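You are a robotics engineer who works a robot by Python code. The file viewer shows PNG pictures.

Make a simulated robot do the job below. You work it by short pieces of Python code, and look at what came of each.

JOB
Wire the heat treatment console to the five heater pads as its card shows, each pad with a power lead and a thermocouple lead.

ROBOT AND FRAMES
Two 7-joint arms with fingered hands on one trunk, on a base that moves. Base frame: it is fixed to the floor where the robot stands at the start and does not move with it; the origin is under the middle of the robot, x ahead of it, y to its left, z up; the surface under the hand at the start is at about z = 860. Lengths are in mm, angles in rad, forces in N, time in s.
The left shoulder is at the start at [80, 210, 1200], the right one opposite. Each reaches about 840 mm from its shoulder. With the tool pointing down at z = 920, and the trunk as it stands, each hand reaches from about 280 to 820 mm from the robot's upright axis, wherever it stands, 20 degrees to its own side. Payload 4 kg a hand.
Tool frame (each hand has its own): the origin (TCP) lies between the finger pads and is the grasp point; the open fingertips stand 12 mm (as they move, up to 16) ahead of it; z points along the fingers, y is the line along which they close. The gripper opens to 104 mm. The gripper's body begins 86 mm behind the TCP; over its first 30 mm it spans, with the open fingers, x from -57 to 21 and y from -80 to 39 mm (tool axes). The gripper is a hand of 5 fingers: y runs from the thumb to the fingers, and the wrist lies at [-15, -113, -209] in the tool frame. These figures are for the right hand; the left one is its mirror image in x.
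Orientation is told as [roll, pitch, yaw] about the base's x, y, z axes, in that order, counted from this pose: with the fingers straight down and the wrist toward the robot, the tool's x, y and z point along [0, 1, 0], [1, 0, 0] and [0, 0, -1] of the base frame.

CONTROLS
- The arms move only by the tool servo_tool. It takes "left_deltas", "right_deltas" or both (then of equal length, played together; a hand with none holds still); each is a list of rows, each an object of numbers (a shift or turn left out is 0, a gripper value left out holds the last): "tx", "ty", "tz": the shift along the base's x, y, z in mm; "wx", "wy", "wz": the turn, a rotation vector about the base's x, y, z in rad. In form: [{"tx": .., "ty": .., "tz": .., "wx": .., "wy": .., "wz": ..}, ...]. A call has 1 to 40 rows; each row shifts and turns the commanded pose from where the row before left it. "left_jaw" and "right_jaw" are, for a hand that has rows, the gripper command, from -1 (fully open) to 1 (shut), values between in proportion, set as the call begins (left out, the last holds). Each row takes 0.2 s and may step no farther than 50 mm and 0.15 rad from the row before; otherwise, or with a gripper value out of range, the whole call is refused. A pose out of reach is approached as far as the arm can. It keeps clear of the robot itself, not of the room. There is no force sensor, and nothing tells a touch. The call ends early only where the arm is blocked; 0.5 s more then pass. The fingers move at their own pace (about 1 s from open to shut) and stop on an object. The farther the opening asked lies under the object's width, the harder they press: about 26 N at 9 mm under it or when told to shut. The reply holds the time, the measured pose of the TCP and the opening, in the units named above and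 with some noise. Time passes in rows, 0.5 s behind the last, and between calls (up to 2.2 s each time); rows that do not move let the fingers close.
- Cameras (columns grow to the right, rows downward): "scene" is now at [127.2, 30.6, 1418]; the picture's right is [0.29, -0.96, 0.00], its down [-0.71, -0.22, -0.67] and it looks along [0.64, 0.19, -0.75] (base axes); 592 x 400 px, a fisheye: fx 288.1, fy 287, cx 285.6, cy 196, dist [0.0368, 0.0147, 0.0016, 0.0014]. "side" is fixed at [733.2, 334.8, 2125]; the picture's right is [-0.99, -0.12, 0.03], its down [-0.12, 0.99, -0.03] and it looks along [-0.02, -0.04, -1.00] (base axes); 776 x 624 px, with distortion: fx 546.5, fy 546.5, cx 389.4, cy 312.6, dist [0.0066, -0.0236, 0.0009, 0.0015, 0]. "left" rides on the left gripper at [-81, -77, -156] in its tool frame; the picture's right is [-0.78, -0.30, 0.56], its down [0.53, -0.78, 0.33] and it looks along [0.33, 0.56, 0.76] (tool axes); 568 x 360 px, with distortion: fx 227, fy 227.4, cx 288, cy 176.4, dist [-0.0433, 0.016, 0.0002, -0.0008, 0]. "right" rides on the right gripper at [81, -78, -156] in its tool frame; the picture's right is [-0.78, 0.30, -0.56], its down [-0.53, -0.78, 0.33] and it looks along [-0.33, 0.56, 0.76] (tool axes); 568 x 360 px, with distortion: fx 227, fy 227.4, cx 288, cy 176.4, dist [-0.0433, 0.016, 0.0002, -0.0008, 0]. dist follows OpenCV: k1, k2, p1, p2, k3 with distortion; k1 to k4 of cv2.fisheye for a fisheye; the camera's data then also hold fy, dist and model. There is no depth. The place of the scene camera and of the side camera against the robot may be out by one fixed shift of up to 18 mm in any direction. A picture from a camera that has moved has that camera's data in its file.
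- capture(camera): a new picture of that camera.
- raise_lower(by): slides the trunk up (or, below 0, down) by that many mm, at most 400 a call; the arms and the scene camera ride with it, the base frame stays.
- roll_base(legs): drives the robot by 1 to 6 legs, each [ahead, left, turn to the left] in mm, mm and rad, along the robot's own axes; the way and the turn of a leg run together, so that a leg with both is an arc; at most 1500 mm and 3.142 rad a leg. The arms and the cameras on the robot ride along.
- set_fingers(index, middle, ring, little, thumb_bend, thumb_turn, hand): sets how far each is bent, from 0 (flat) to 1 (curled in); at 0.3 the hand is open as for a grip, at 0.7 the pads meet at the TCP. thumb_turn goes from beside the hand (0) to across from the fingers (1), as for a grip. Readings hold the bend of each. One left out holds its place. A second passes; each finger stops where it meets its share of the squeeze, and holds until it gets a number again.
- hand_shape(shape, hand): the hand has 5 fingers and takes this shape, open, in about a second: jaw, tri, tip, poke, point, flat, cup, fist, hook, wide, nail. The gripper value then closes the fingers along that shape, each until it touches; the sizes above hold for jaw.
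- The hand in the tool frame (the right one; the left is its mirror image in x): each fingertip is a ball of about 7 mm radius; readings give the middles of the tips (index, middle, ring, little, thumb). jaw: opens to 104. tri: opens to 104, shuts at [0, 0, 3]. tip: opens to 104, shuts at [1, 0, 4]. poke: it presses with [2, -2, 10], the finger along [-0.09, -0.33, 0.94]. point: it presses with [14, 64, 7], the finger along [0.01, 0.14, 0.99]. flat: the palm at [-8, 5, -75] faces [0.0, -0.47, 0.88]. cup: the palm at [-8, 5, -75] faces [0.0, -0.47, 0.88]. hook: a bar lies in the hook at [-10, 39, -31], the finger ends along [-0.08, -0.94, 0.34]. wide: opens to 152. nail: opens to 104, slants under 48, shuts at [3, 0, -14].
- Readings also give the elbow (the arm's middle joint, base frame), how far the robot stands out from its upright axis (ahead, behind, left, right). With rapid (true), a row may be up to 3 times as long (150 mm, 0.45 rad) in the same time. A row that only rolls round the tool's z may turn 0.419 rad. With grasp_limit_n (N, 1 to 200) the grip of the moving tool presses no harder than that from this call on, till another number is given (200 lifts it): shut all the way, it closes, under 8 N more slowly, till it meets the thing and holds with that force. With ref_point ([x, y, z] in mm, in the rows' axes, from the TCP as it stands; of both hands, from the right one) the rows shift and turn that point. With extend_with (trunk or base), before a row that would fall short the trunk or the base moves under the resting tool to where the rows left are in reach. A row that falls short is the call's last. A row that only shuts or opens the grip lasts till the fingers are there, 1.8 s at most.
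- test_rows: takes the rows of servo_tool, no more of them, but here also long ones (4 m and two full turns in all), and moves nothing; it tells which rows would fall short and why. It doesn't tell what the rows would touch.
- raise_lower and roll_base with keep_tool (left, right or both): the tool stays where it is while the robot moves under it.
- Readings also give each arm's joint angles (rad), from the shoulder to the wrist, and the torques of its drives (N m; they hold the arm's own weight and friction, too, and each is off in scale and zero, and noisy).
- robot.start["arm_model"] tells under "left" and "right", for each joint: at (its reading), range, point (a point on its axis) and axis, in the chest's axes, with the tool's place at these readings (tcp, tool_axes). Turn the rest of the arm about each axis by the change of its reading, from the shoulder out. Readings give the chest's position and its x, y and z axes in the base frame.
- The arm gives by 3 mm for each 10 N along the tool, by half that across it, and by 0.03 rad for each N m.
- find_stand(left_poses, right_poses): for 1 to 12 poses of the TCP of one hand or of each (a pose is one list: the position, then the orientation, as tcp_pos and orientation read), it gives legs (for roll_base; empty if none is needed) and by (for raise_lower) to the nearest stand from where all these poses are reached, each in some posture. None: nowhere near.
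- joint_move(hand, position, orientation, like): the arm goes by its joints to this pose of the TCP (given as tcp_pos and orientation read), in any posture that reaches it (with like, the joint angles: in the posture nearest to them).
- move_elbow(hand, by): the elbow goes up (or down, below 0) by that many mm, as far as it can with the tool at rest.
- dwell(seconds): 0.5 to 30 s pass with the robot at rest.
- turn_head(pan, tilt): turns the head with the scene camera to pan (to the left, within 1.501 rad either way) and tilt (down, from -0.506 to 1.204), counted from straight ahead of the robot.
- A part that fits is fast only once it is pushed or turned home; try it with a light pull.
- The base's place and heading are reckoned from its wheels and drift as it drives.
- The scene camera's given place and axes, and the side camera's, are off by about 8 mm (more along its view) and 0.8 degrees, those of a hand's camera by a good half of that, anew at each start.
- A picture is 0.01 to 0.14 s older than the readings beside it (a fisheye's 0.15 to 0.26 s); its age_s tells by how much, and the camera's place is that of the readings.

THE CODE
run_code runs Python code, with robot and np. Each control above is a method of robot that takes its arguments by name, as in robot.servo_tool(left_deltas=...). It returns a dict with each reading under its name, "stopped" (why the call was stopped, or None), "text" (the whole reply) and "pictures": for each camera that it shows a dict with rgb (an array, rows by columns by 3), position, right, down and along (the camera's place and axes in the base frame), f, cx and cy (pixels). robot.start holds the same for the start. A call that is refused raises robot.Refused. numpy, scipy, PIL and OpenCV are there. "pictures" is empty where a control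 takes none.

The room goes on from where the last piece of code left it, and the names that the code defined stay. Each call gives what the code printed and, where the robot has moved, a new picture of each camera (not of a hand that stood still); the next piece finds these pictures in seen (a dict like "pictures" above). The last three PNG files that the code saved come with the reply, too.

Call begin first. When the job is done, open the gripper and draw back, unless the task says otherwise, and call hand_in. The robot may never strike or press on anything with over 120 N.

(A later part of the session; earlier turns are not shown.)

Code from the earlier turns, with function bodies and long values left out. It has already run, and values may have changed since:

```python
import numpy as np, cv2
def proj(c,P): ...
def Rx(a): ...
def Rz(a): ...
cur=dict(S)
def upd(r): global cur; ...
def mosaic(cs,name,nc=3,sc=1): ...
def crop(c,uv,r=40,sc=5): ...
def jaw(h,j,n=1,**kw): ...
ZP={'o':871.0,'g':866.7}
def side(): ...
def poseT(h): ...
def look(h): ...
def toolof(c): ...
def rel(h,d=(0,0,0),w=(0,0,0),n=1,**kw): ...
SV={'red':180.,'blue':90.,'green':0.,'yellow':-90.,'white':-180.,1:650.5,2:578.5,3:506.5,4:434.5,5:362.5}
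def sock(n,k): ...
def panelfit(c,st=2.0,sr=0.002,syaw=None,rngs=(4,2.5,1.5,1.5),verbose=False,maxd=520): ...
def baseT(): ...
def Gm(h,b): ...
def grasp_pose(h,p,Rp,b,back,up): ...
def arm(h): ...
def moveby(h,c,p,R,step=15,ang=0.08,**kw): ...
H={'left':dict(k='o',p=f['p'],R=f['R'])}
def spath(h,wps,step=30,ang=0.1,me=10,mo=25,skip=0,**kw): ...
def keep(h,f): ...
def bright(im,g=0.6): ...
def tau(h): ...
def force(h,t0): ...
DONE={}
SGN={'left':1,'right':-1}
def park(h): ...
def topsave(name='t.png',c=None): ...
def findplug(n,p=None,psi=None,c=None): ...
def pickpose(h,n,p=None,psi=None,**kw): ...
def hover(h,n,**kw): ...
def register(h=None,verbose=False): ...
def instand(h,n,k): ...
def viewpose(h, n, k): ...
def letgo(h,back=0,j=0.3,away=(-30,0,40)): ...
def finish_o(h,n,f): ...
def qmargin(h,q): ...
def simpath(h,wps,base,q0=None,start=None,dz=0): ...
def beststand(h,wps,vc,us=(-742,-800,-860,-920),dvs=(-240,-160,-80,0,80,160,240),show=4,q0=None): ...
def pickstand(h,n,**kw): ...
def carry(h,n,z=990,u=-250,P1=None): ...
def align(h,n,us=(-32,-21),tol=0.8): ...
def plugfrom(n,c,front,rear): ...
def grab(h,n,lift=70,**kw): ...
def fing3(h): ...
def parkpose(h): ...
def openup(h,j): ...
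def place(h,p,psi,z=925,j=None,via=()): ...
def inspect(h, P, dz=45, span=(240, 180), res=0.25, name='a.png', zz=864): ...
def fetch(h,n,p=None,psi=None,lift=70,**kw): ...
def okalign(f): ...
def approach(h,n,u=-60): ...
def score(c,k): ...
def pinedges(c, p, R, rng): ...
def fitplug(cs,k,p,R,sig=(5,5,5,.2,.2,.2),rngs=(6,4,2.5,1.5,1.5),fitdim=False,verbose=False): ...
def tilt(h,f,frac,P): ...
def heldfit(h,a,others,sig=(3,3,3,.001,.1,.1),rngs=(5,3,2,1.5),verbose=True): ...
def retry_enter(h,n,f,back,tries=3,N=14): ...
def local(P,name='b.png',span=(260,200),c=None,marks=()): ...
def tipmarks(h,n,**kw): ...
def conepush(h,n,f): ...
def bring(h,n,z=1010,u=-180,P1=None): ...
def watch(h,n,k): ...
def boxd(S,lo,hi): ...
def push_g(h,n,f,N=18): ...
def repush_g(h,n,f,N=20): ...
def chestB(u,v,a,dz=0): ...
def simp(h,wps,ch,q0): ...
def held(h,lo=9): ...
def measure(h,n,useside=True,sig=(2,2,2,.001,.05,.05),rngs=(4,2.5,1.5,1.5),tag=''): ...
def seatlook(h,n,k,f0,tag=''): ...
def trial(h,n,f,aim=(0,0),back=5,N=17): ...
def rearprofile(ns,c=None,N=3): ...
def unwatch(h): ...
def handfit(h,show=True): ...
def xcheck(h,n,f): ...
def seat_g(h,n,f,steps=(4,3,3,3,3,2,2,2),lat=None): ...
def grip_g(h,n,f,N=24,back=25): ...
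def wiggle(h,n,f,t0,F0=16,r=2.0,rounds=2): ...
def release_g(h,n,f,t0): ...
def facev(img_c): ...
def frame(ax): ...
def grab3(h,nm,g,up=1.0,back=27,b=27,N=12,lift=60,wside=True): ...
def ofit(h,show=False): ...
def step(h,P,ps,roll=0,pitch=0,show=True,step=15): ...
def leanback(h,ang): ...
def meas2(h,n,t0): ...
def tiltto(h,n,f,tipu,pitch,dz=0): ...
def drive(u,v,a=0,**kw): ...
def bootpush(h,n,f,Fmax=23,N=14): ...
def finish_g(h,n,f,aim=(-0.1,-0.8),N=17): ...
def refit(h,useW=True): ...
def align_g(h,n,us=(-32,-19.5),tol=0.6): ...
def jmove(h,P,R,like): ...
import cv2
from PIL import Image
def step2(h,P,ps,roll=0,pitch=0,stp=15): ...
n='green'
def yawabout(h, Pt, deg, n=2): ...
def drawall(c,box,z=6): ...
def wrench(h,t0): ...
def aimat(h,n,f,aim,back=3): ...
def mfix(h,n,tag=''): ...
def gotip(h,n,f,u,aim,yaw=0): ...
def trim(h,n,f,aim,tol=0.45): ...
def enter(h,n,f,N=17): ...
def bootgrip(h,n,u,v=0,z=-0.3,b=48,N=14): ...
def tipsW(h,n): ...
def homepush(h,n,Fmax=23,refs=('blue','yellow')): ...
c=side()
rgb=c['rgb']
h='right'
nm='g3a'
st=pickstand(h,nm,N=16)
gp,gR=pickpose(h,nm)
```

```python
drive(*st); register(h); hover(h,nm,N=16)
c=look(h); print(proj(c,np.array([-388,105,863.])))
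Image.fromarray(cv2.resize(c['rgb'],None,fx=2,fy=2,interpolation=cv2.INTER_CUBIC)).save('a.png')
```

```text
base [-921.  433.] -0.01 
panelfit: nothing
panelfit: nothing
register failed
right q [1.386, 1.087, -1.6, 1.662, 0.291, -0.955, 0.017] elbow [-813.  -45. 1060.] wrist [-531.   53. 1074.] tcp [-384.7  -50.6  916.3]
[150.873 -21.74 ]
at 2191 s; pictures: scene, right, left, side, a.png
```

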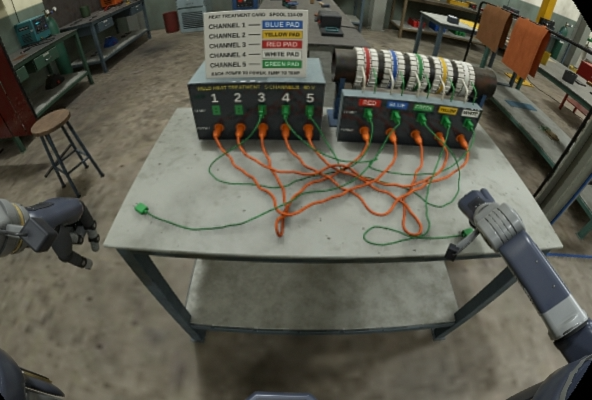

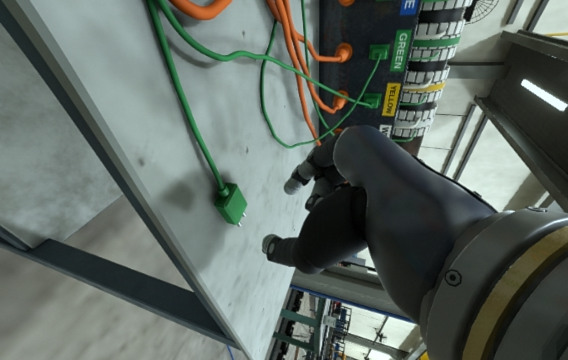

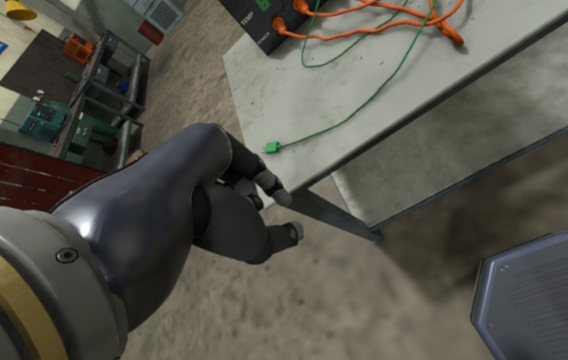

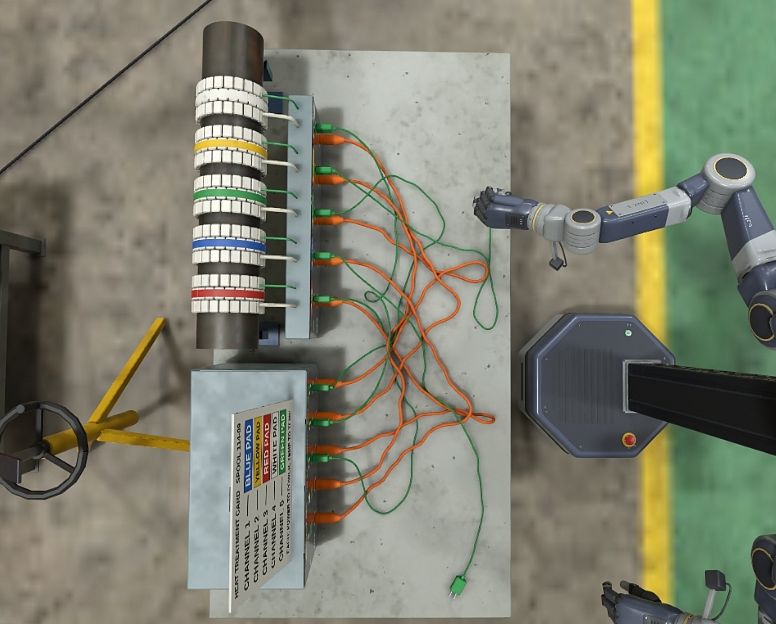

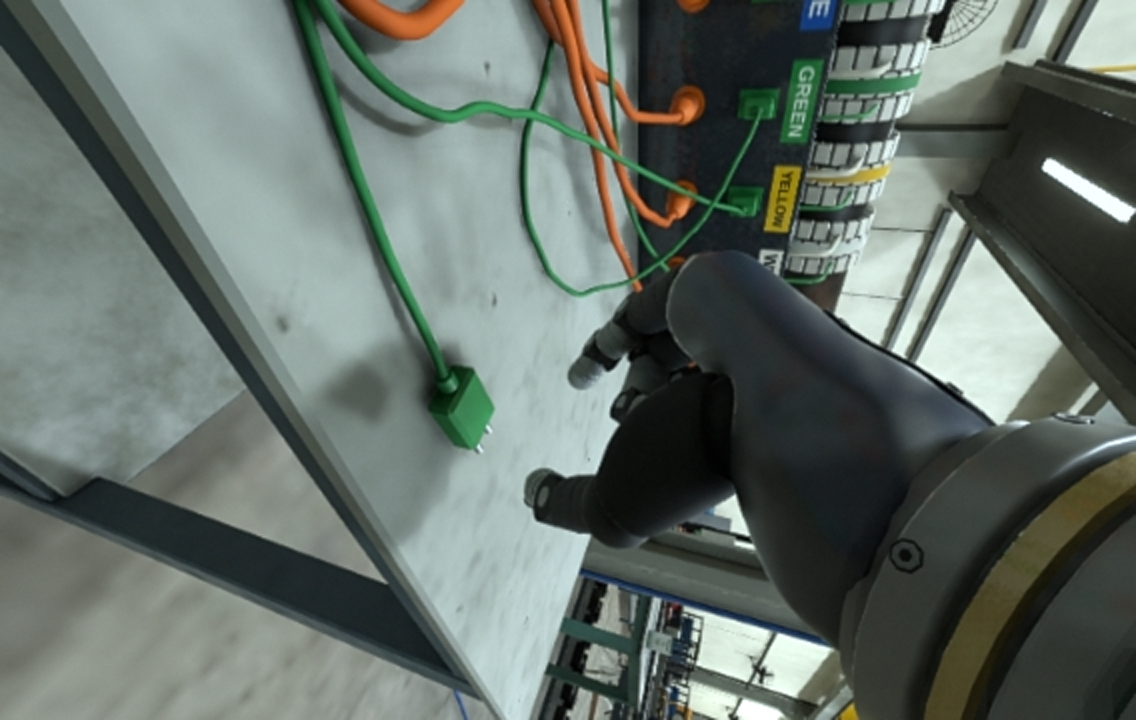

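```python
register(h)
grab(h,nm,50,N=17,back=22.5)
```

```text
registered right [ 2.4 -1.1] 0.2 99
  own view [-380.9  -68.7  866.7] -77.3 [(66, 76)] 0.12
  own view [-380.3  -68.9  866.7] -77.4 [(67, 74)] 0.15
  tcp off [ 0.1 -0.1  0.4] in hand [-13.4  -0.3  18.1]
   tip 24.0 [-0.2, 18.8, 4.3]  [-0.8, -23.0, 2.8]
   tip 18.8 [1.1, 16.2, 3.4]  [-0.1, -19.3, 3.4]
at 2197 s; pictures: scene, right, side, a.png
```

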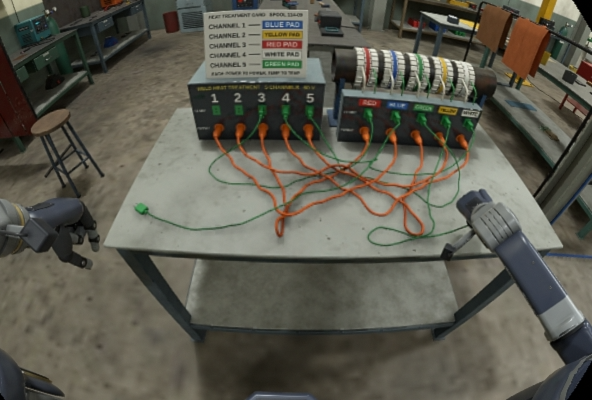

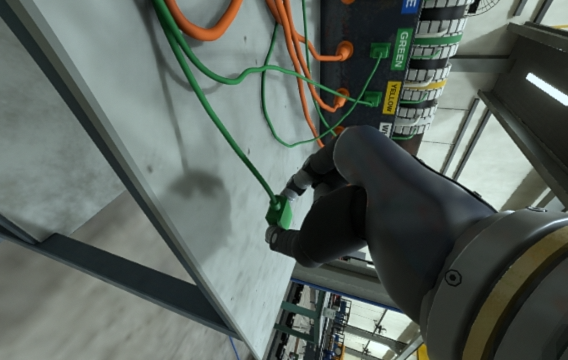

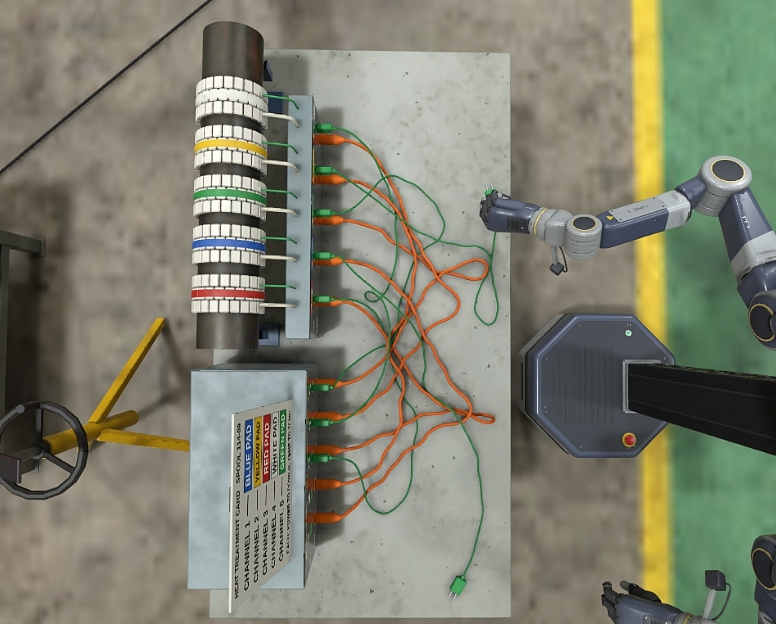

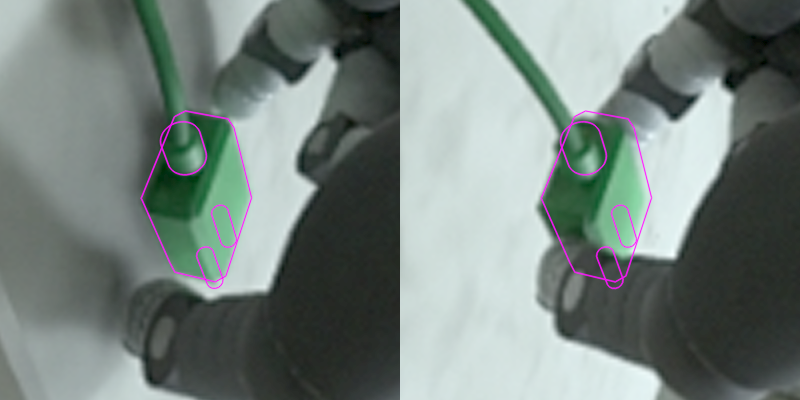

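```python
step2(h,(-420,-110,1020),-80,pitch=10)
step2(h,(-430,-110,1200),-75,pitch=25)
arm(h); fing3(h); topsave()
```

```text
right q [1.524, 1.552, -1.243, 1.976, 0.546, -1.22, -0.244] elbow [-845.  -79. 1190.] wrist [-601.   63. 1281.] tcp [-435.9  -89.7 1194.6]
   tip 19.7 [1.1, 16.2, 3.4]  [-0.2, -18.8, 1.8]
at 2203 s; pictures: scene, right, side, t.png
```

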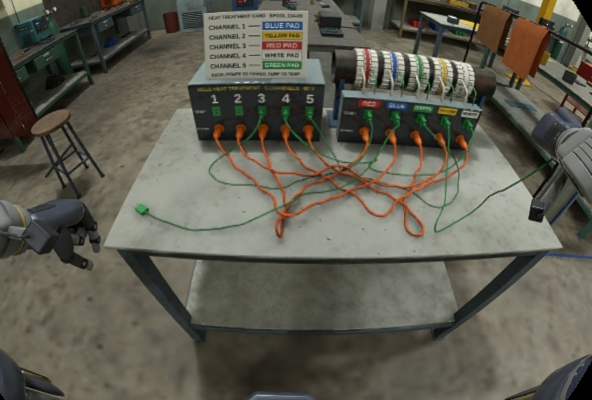

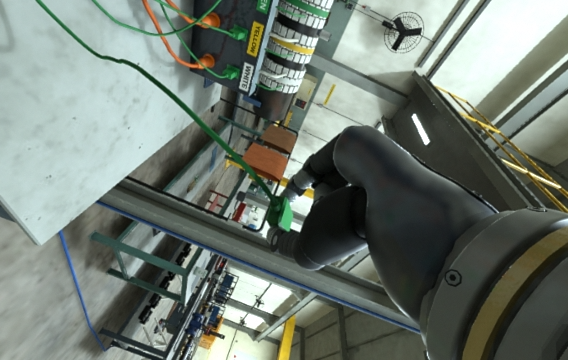

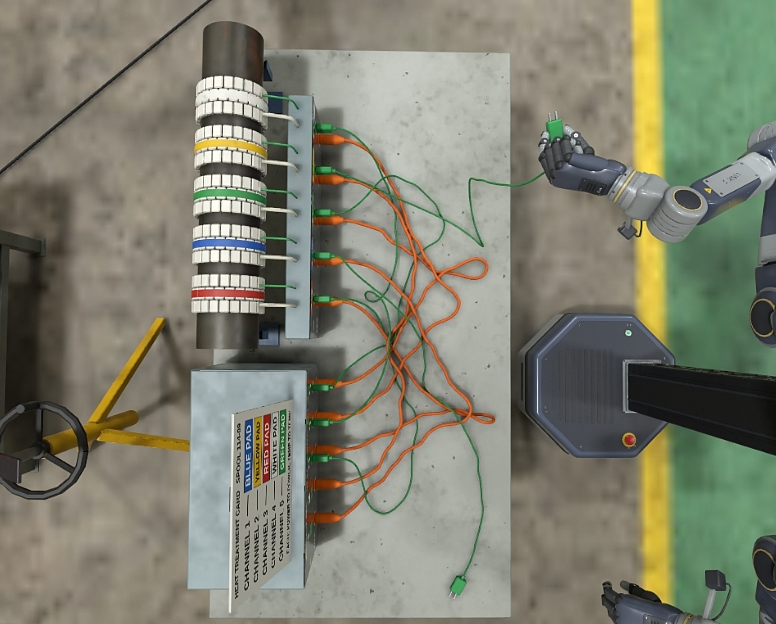

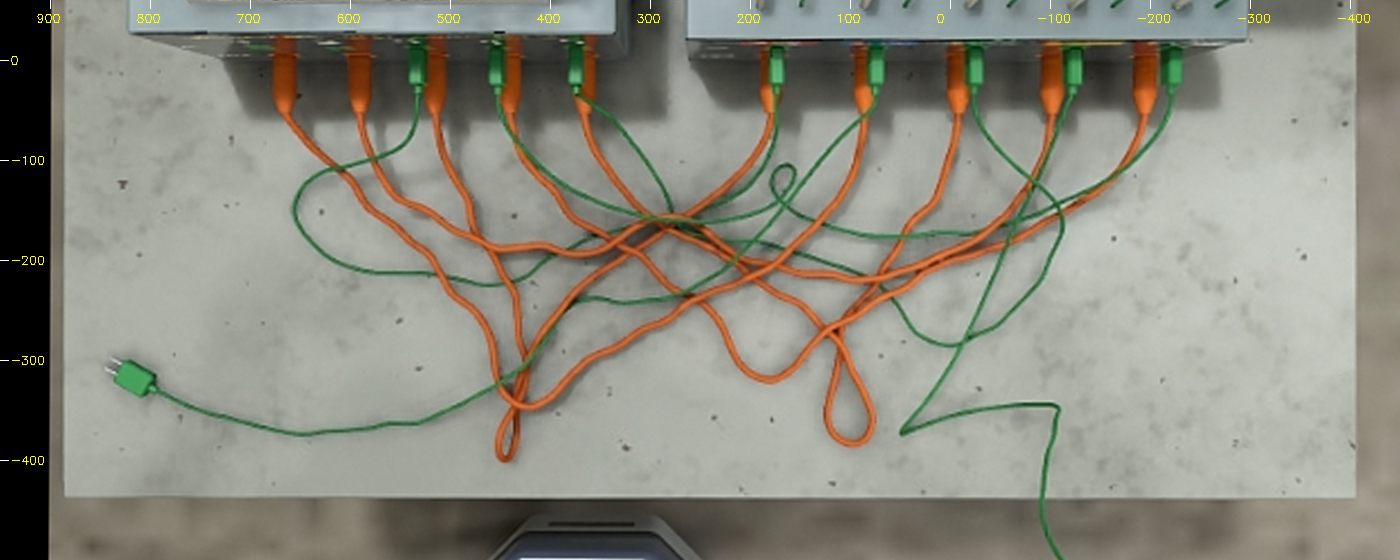

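```python
step2(h,(-390,60,1260),-35,pitch=20)
step2(h,(-330,200,1230),0,pitch=15)
arm(h); fing3(h); topsave()
```

```text
right q [1.145, 1.52, -0.97, 1.689, 1.805, -1.016, -1.429] elbow [-732.  -59. 1173.] wrist [-530.   80. 1343.] tcp [-352.8  200.7 1228.3]
   tip 19.4 [0.7, 15.3, 3.5]  [-0.6, -19.9, 2.8]
at 2210 s; pictures: scene, right, side, t.png
```

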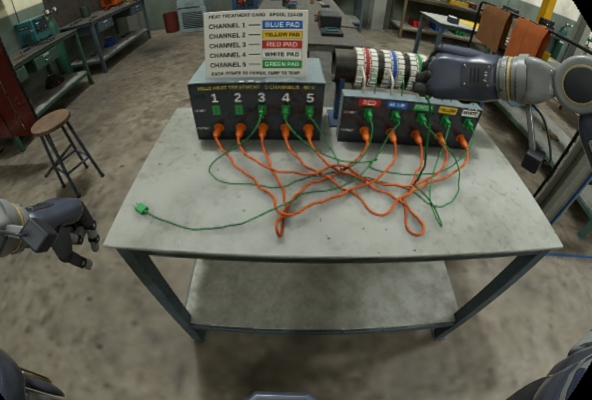

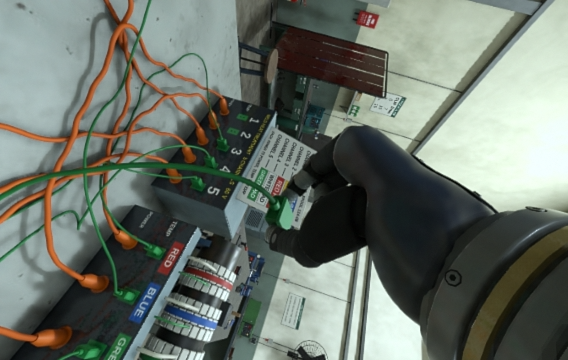

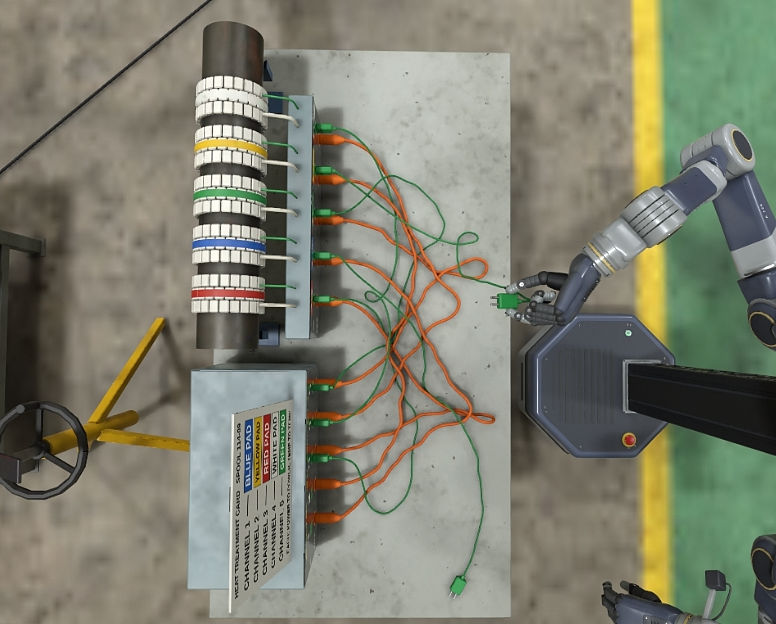

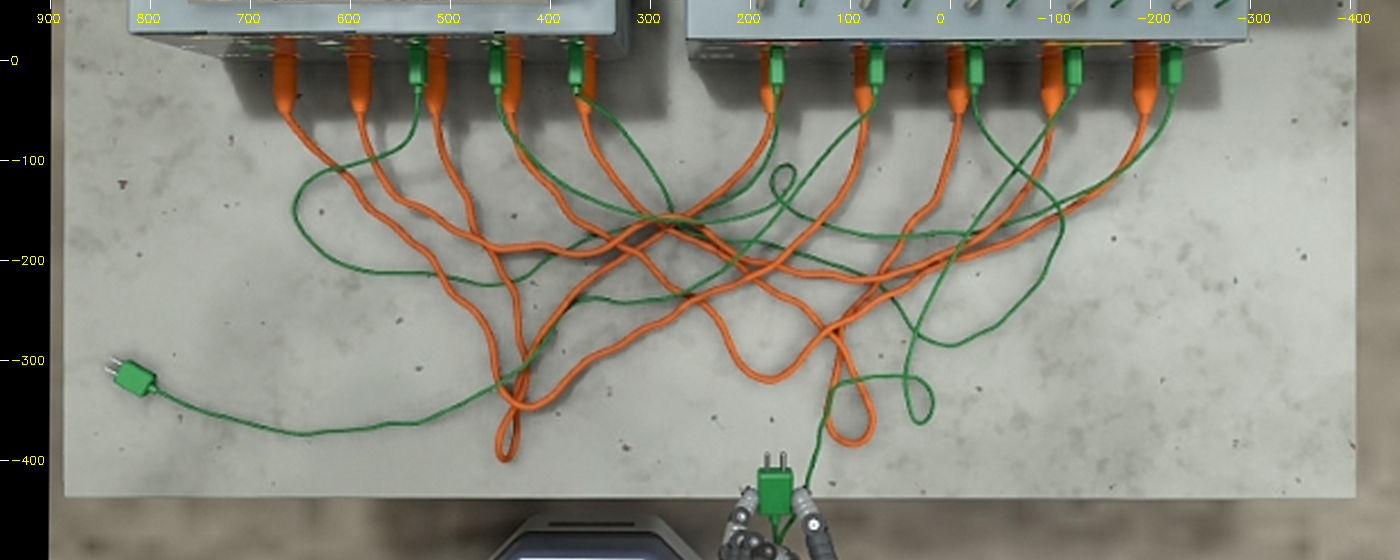

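```python
step2(h,(-330,200,1200),20,pitch=12)
drive(-900,690); held(h); fing3(h); print(poseT(h)[0].round()); topsave()
```

```text
base [-900.  695.] -0.01 
   tip 18.0 [0.8, 16.0, 4.8]  [0.0, -18.8, 2.6]
[-334.  455. 1198.]
at 2215 s; pictures: scene, right, left, side, t.png
```

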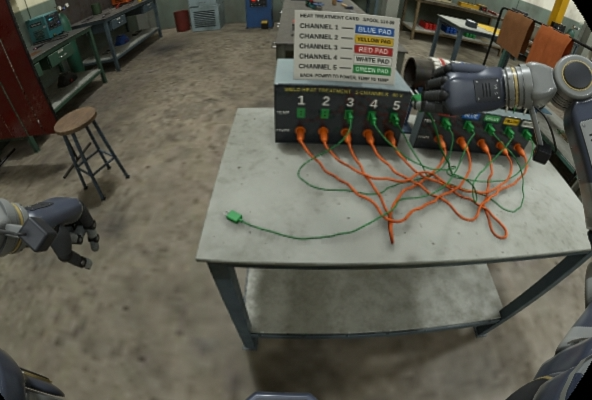

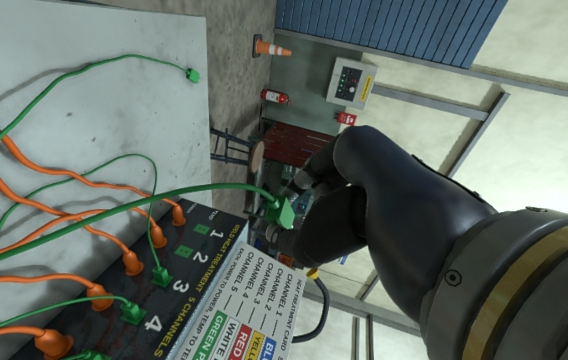

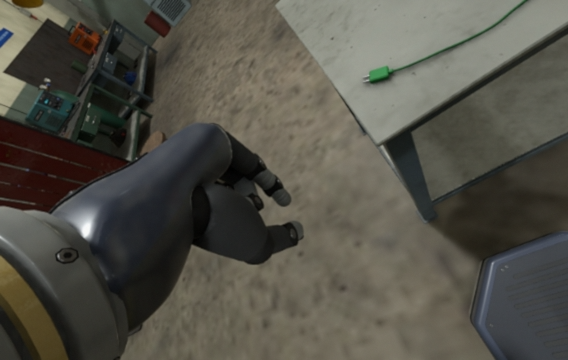

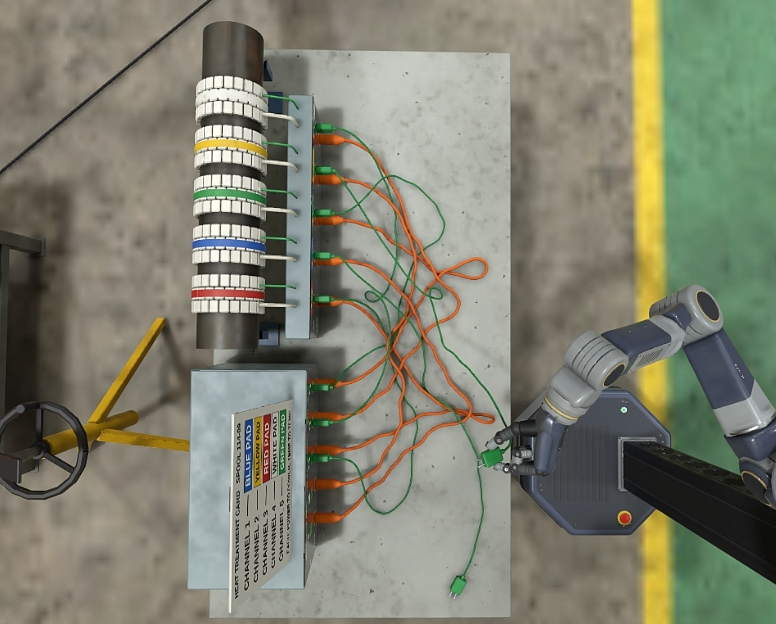

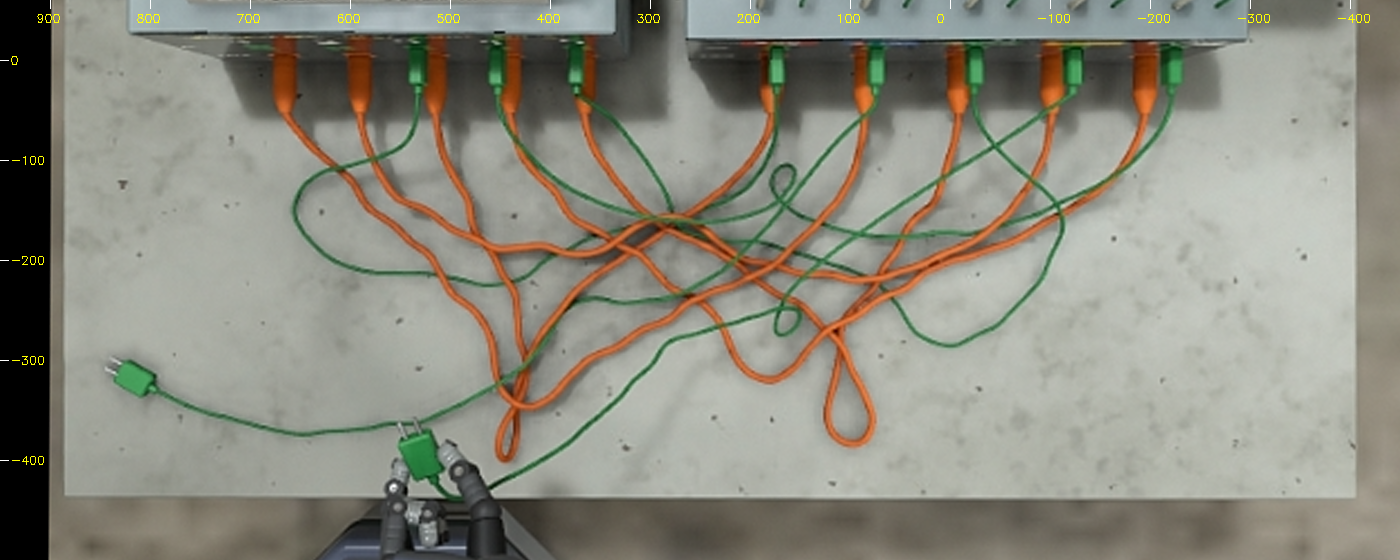

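```python
n=2
step2(h,(-240,500,1120),15,pitch=8)
drive(-820,790,keep_tool=h); drive(-742,SV[n]-SGN[h]*300,keep_tool=h); register(h); held(h)
step2(h,(-190,560,1070),8,roll=-45)
arm(h); fing3(h); topsave()
```

```text
base [-820.  791.] -0.01 
base [-742.  886.] -0.01 
registered right [ 1.9 -0.3] 3.3 213
right q [1.189, 1.548, -1.267, 1.829, 1.382, -1.321, -1.628] elbow [-576.  383. 1180.] wrist [-355.  570. 1267.] tcp [-211.   560.5 1073.5]
   tip 20.3 [0.2, 16.1, 4.3]  [1.2, -18.8, 2.5]
at 2231 s; pictures: scene, right, left, side, t.png
```

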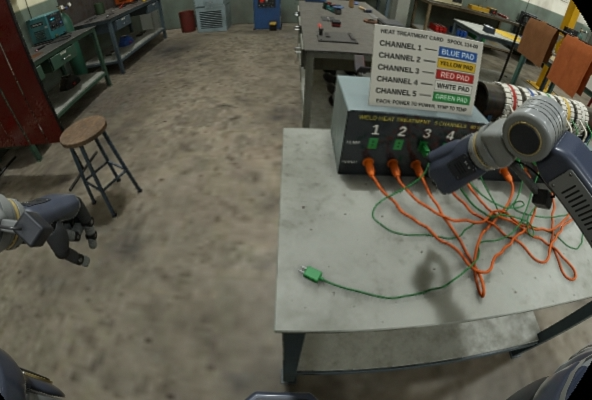

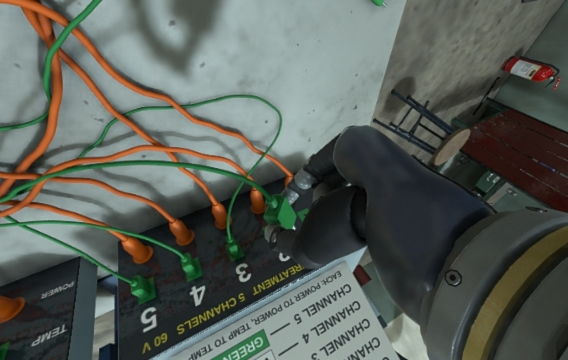

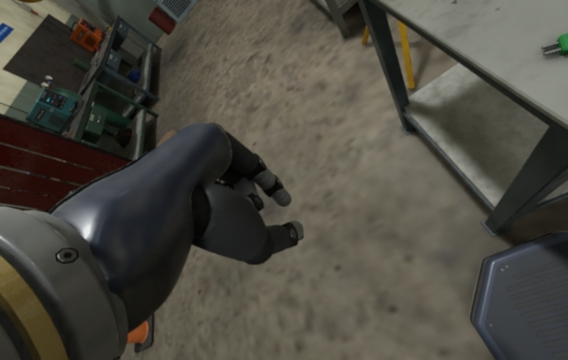

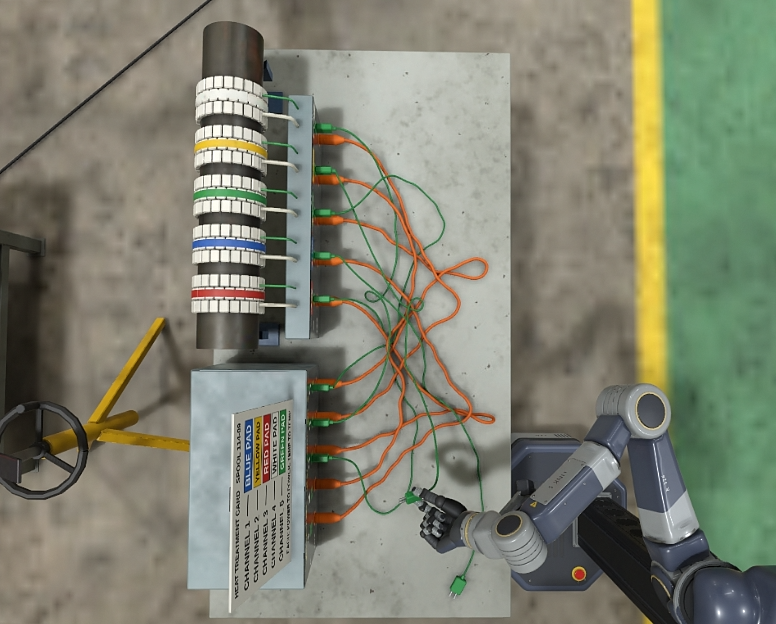

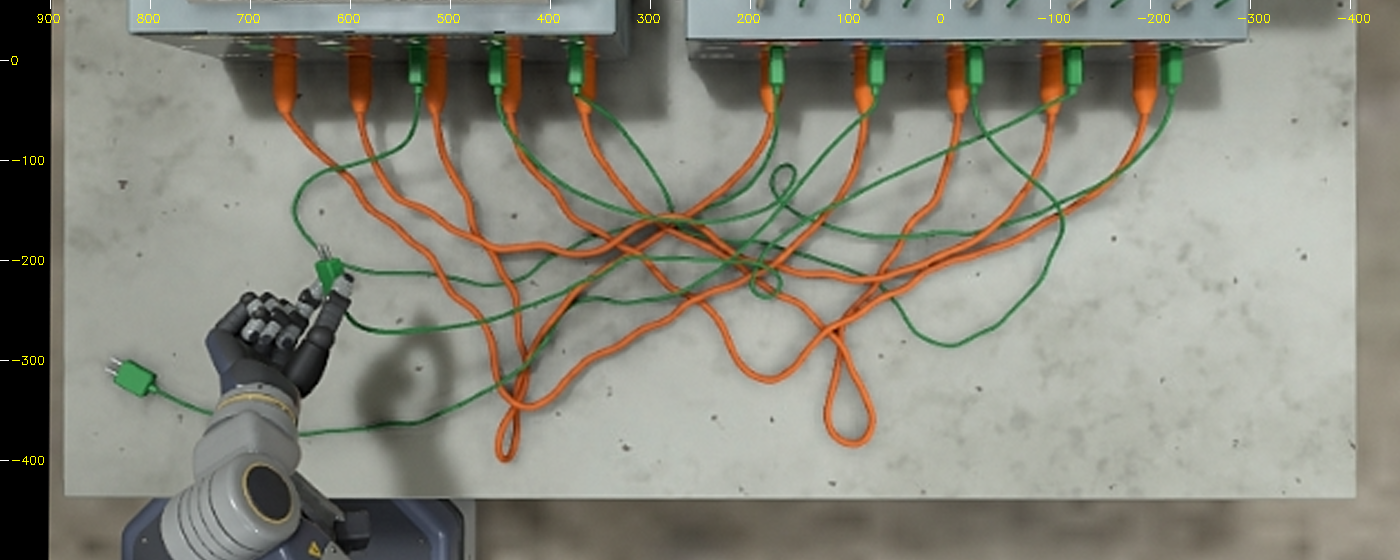

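```python
step2(h,(-150,SV[n],1015),0,roll=-90)
g=refit(h,useW=False); arm(h); topsave()
```

```text
panelfit: nothing
203 35 19 [-16.   -1.2  14.4] [-0.84  0.02  0.55] [ 0.98  0.21 -0.04] [(45, 79), (26, 35)] 0.20
184 25 19 [-16.3  -1.4  14.1] [-0.85  0.    0.52] [ 0.97  0.25 -0.02] [(41, 79), (26, 35)] 0.21
176 45 12 [-15.3  -1.1  14.4] [-0.81  0.05  0.58] [ 0.98  0.18 -0.07] [(43, 78), (25, 35)] 0.24
169 45 19 [-15.5  -1.1  14.6] [-0.81  0.04  0.58] [ 0.98  0.18 -0.06] [(43, 78), (25, 35)] 0.25
tips in plug [array([-18.7,  17.7,  -0.1]), array([-20.2, -17.2,   1.9])]
right q [0.628, 1.599, -1.841, 1.709, 0.696, -1.618, -1.201] elbow [-437.  475. 1211.] wrist [-313.  738. 1131.] tcp [-174.4  582.8 1013.7]
at 2235 s; pictures: scene, right, side, a.png, t.png
```

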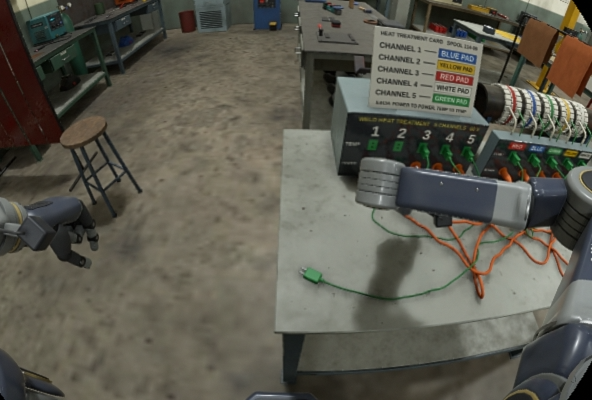

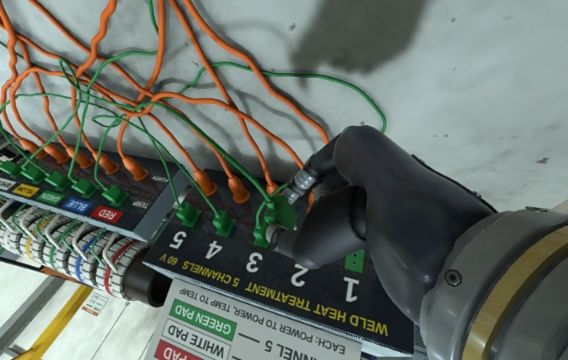

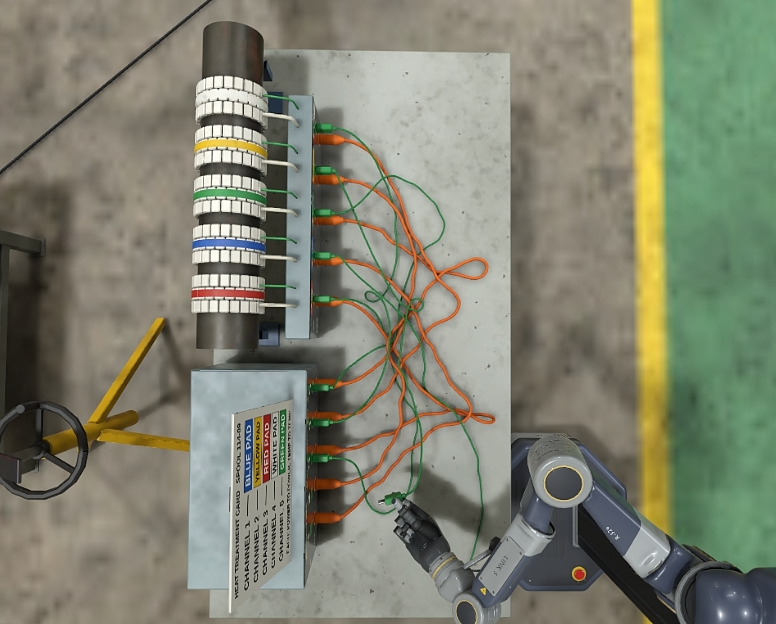

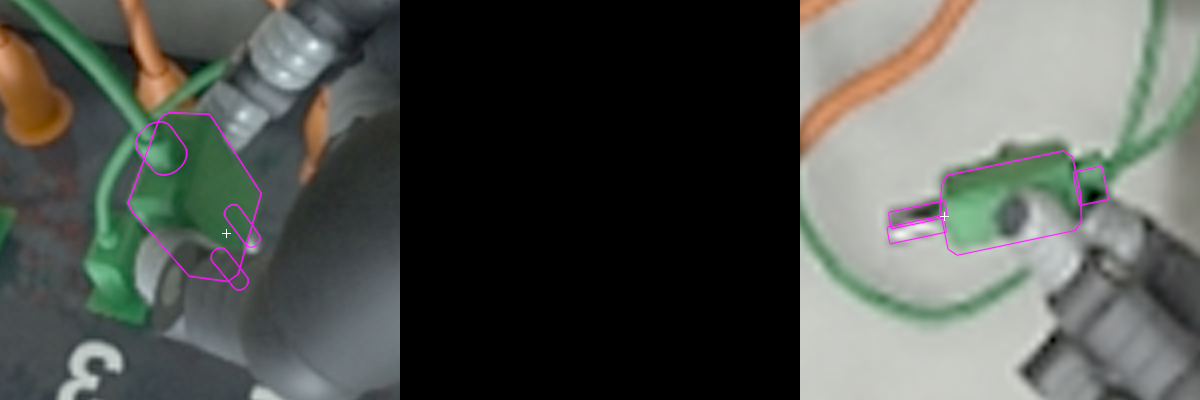

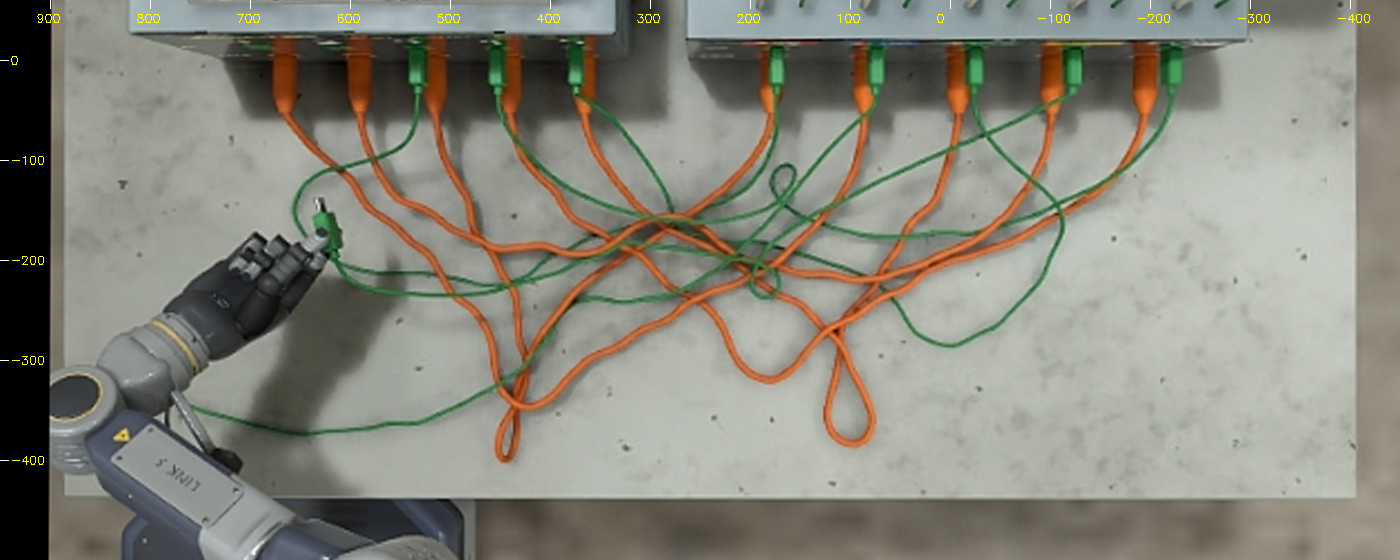

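```python
step2(h,(-150,SV[n]+8,985),0,roll=-90)
def bnow(tag=''):
    a=panelfit(look(h)); f=heldfit(h,a,[side()],(3,2,3,.04,.04,.08),(5,3,2,1.5),False); keep(h,f)
    print(tag,'b %.1f'%np.degrees(np.arctan2(f['Rt'][2,0],-f['Rt'][0,0])),f['pt'].round(1),f['n'],'%.2f'%f['med'],'w',cur[h+'_gripper_width']); return f
bnow();bnow()
upd(robot.dwell(seconds=6)); bnow('6s'); bnow()
jaw(h,1.0,2,grasp_limit_n=24); fing3(h); bnow('N24')
upd(robot.dwell(seconds=6)); f=bnow('6s'); bnow()
```

```text
b 30.9 [-16.4  -0.7  14.4] [(52, 79), (24, 34)] 0.18 w 19.8
 b 30.4 [-16.6  -0.7  14.3] [(52, 79), (24, 34)] 0.21 w 19.8
6s b 28.9 [-16.8  -1.   14.3] [(50, 80), (25, 34)] 0.20 w 18.0
 b 28.6 [-16.9  -1.1  14.3] [(50, 80), (25, 34)] 0.20 w 18.0
   tip 17.9 [1.3, 15.6, 4.9]  [-0.1, -19.1, 3.2]
N24 b 28.8 [-17.   -0.9  14.5] [(50, 80), (25, 34)] 0.18 w 17.9
6s b 27.9 [-17.4  -1.3  13.7] [(49, 80), (24, 34)] 0.16 w 18.8
 b 27.7 [-17.5  -1.4  13.7] [(50, 80), (24, 34)] 0.18 w 18.8
at 2250 s; pictures: scene, right, side
```

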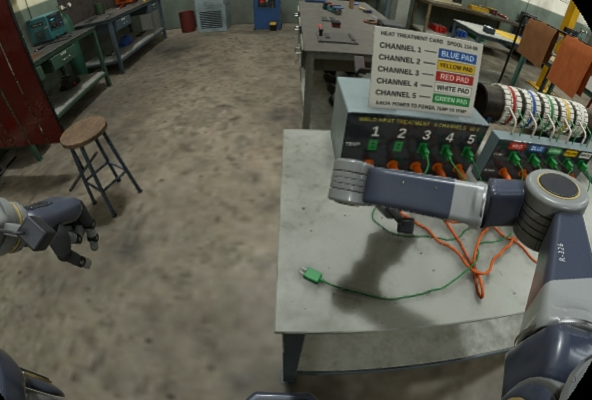

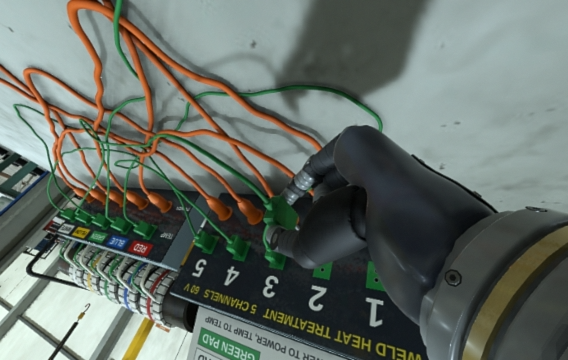

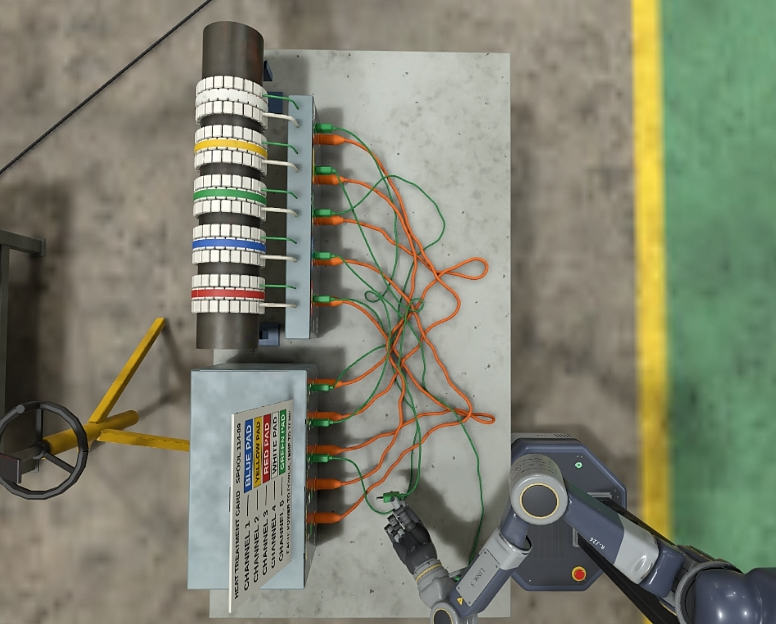

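```python
T=np.array(cur[h+'_fingertips'])[[0,4]]; print('tips in plug',[(H[h]['R'].T@(t-H[h]['p'])).round(1) for t in T])
P0=np.array([-265,592,ZP['g']]); ps=np.radians(12)
for b in (55,58,62):
    gp,gR=grasp_pose(h,P0,Rz(ps),np.radians(b),21.5,2.8)
    m,q,me=simpath(h,[(gp+[0,0,120],gR),(gp,gR)],tuple(baseT()[0]),np.array(cur[h+'_joint angles']))
    print(b,gp.round(1),(gp+gR@[81,-78,-156]).round(),(gp+gR@[-15,-113,-209]).round(),'%.2f'%m,None if q is None else q.round(2),me)
```

```text
tips in plug [array([-19.4,  16.9,   0.6]), array([-20.9, -17. ,   1.2])]
55 [-286.   587.5  869.5] [-440.  475.  893.] [-422.  443. 1002.] 0.13 [ 1.73  0.85 -1.67  1.62  1.89 -1.07 -2.51] 105.84896368230747
58 [-286.   587.5  869.5] [-441.  475.  883.] [-428.  442.  993.] 0.10 [ 1.76  0.85 -1.71  1.61  1.95 -1.04 -2.6 ] 100.66654146881993
62 [-286.   587.5  869.5] [-442.  475.  871.] [-436.  440.  981.] 0.07 [ 1.8   0.86 -1.76  1.6   2.04 -1.   -2.73] 93.87749944044543
at 2250 s; pictures: none, as the robot has not moved
```

```python
q0=np.array(cur[h+'_joint angles'])
def inspose(b,u,dz=0,roll=-90,ps=0):
    Rp=Rz(np.radians(ps))@Rx(np.radians(roll)); return sock(n,'g')+[u-20,0,dz], Rp@Gm(h,np.radians(b)).T
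res=[]
for bu in (-742,-780,-820,-860):
  for bv in (740,810,880,940):
    for psd in (0,15,30):
        gp,gR=grasp_pose(h,P0,Rz(np.radians(psd)),np.radians(57),21.5,2.8)
        wps=[inspose(40,-190,50,-45,psd/2),(gp+[0,0,80],gR),(gp,gR),(gp+[0,0,80],gR),inspose(55,-170,50,-45,psd/2),inspose(52,-60),inspose(48,0)]
        m,q,me=simpath(h,wps,(bu,bv),q0)
        if q is not None: res.append((round(m,2),bu,bv,psd,round(me),(gp+gR@[81,-78,-156]).round().tolist()))
res.sort(reverse=True)
for r in res[:12]: print(r)
```

```text
(np.float64(0.33), -780, 940, 15, 99, [-435.0, 466.0, 887.0])
(np.float64(0.32), -742, 810, 30, 94, [-396.0, 426.0, 887.0])
(np.float64(0.31), -742, 740, 30, 92, [-396.0, 426.0, 887.0])
(np.float64(0.31), -780, 880, 15, 97, [-435.0, 466.0, 887.0])
(np.float64(0.24), -742, 880, 30, 97, [-396.0, 426.0, 887.0])
(np.float64(0.23), -780, 880, 30, 98, [-396.0, 426.0, 887.0])
(np.float64(0.21), -742, 740, 15, 95, [-435.0, 466.0, 887.0])
(np.float64(0.19), -742, 940, 15, 99, [-435.0, 466.0, 887.0])
(np.float64(0.19), -780, 810, 30, 95, [-396.0, 426.0, 887.0])
(np.float64(0.19), -780, 810, 15, 95, [-435.0, 466.0, 887.0])
(np.float64(0.19), -780, 810, 0, 107, [-461.0, 514.0, 887.0])
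(np.float64(0.17), -780, 940, 0, 107, [-461.0, 514.0, 887.0])
at 2250 s; pictures: none, as the robot has not moved
```

```python
P0=np.array([-250,568,ZP['g']]); res=[]
for bu in (-820,-860,-900):
  for bv in (820,880,940):
    for psd in (-4,2):
        gp,gR=grasp_pose(h,P0,Rz(np.radians(psd)),np.radians(57),21.5,2.8)
        wps=[inspose(30,-170,20),inspose(40,-230,50,-45,psd/2),(gp+[0,0,80],gR),(gp,gR),(gp+[0,0,80],gR),inspose(55,-260,50,-60,psd/2)]
        m,q,me=simpath(h,wps,(bu,bv),q0)
        if q is not None: res.append((round(float(m),2),bu,bv,psd,round(me),(gp+gR@[81,-78,-156]).round().tolist()))
res.sort(reverse=True)
for r in res[:8]: print(r)
local((-330,520),name='b.png',span=(360,280))
```

```text
(0.45, -860, 940, 2, 103, [-444.0, 483.0, 887.0])
(0.45, -860, 940, -4, 106, [-451.0, 504.0, 887.0])
(0.42, -860, 880, -4, 105, [-451.0, 504.0, 887.0])
(0.41, -860, 880, 2, 102, [-444.0, 483.0, 887.0])
(0.4, -860, 820, 2, 101, [-444.0, 483.0, 887.0])
(0.4, -860, 820, -4, 105, [-451.0, 504.0, 887.0])
(0.32, -900, 940, 2, 105, [-444.0, 483.0, 887.0])
(0.32, -900, 940, -4, 108, [-451.0, 504.0, 887.0])
at 2250 s; pictures: b.png
```

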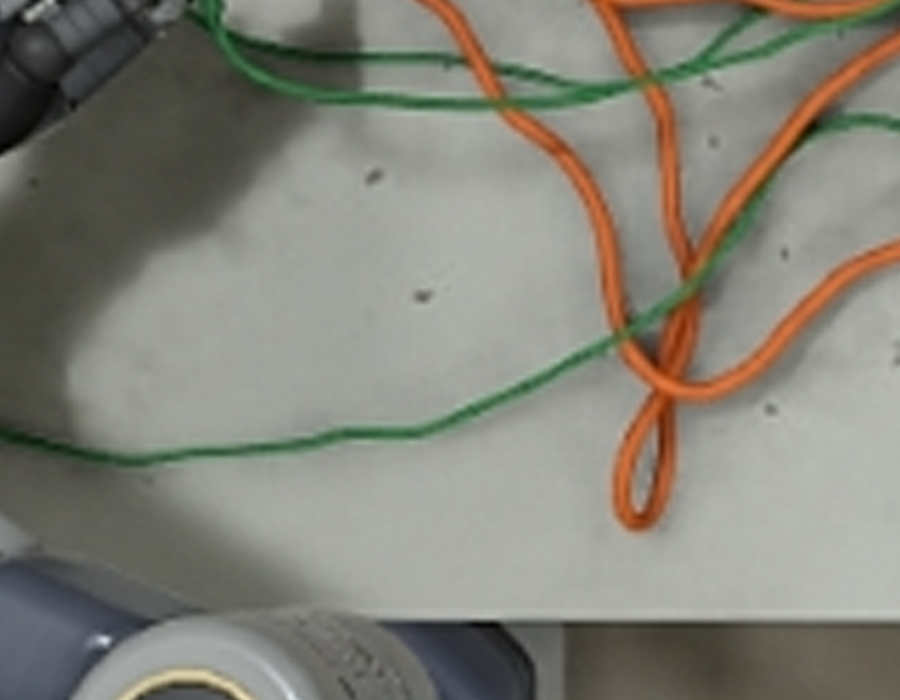

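```python
p,R=poseT(h); spath(h,[(p+[-30,-10,30],R)],15,0.06)
drive(-860,880,keep_tool=h); register(h)
gp,gR=grasp_pose(h,P0,np.eye(3),np.radians(57),21.5,2.8)
spath(h,[inspose(40,-230,50,-45),(gp+[0,0,80],gR),(gp+[0,0,16],gR)],20,0.08,me=0); held(h); fing3(h); arm(h)
c=look(h); Image.fromarray(bright(cv2.resize(c['rgb'][130:290,200:360],None,fx=5,fy=5,interpolation=cv2.INTER_CUBIC))).save('a.png')
```

```text
base [-866.  878.] -0.00 
registered right [ 4.3 -2.9] 4.4 194
   tip 18.4 [0.0, 14.8, 4.0]  [-0.3, -18.5, 3.1]
right q [1.264, 0.757, -1.258, 1.356, 1.663, -0.927, -2.321] elbow [-741.  461.  984.] wrist [-441.  453. 1013.] tcp [-272.   568.8  886.5]
at 2260 s; pictures: scene, right, left, side, a.png
```

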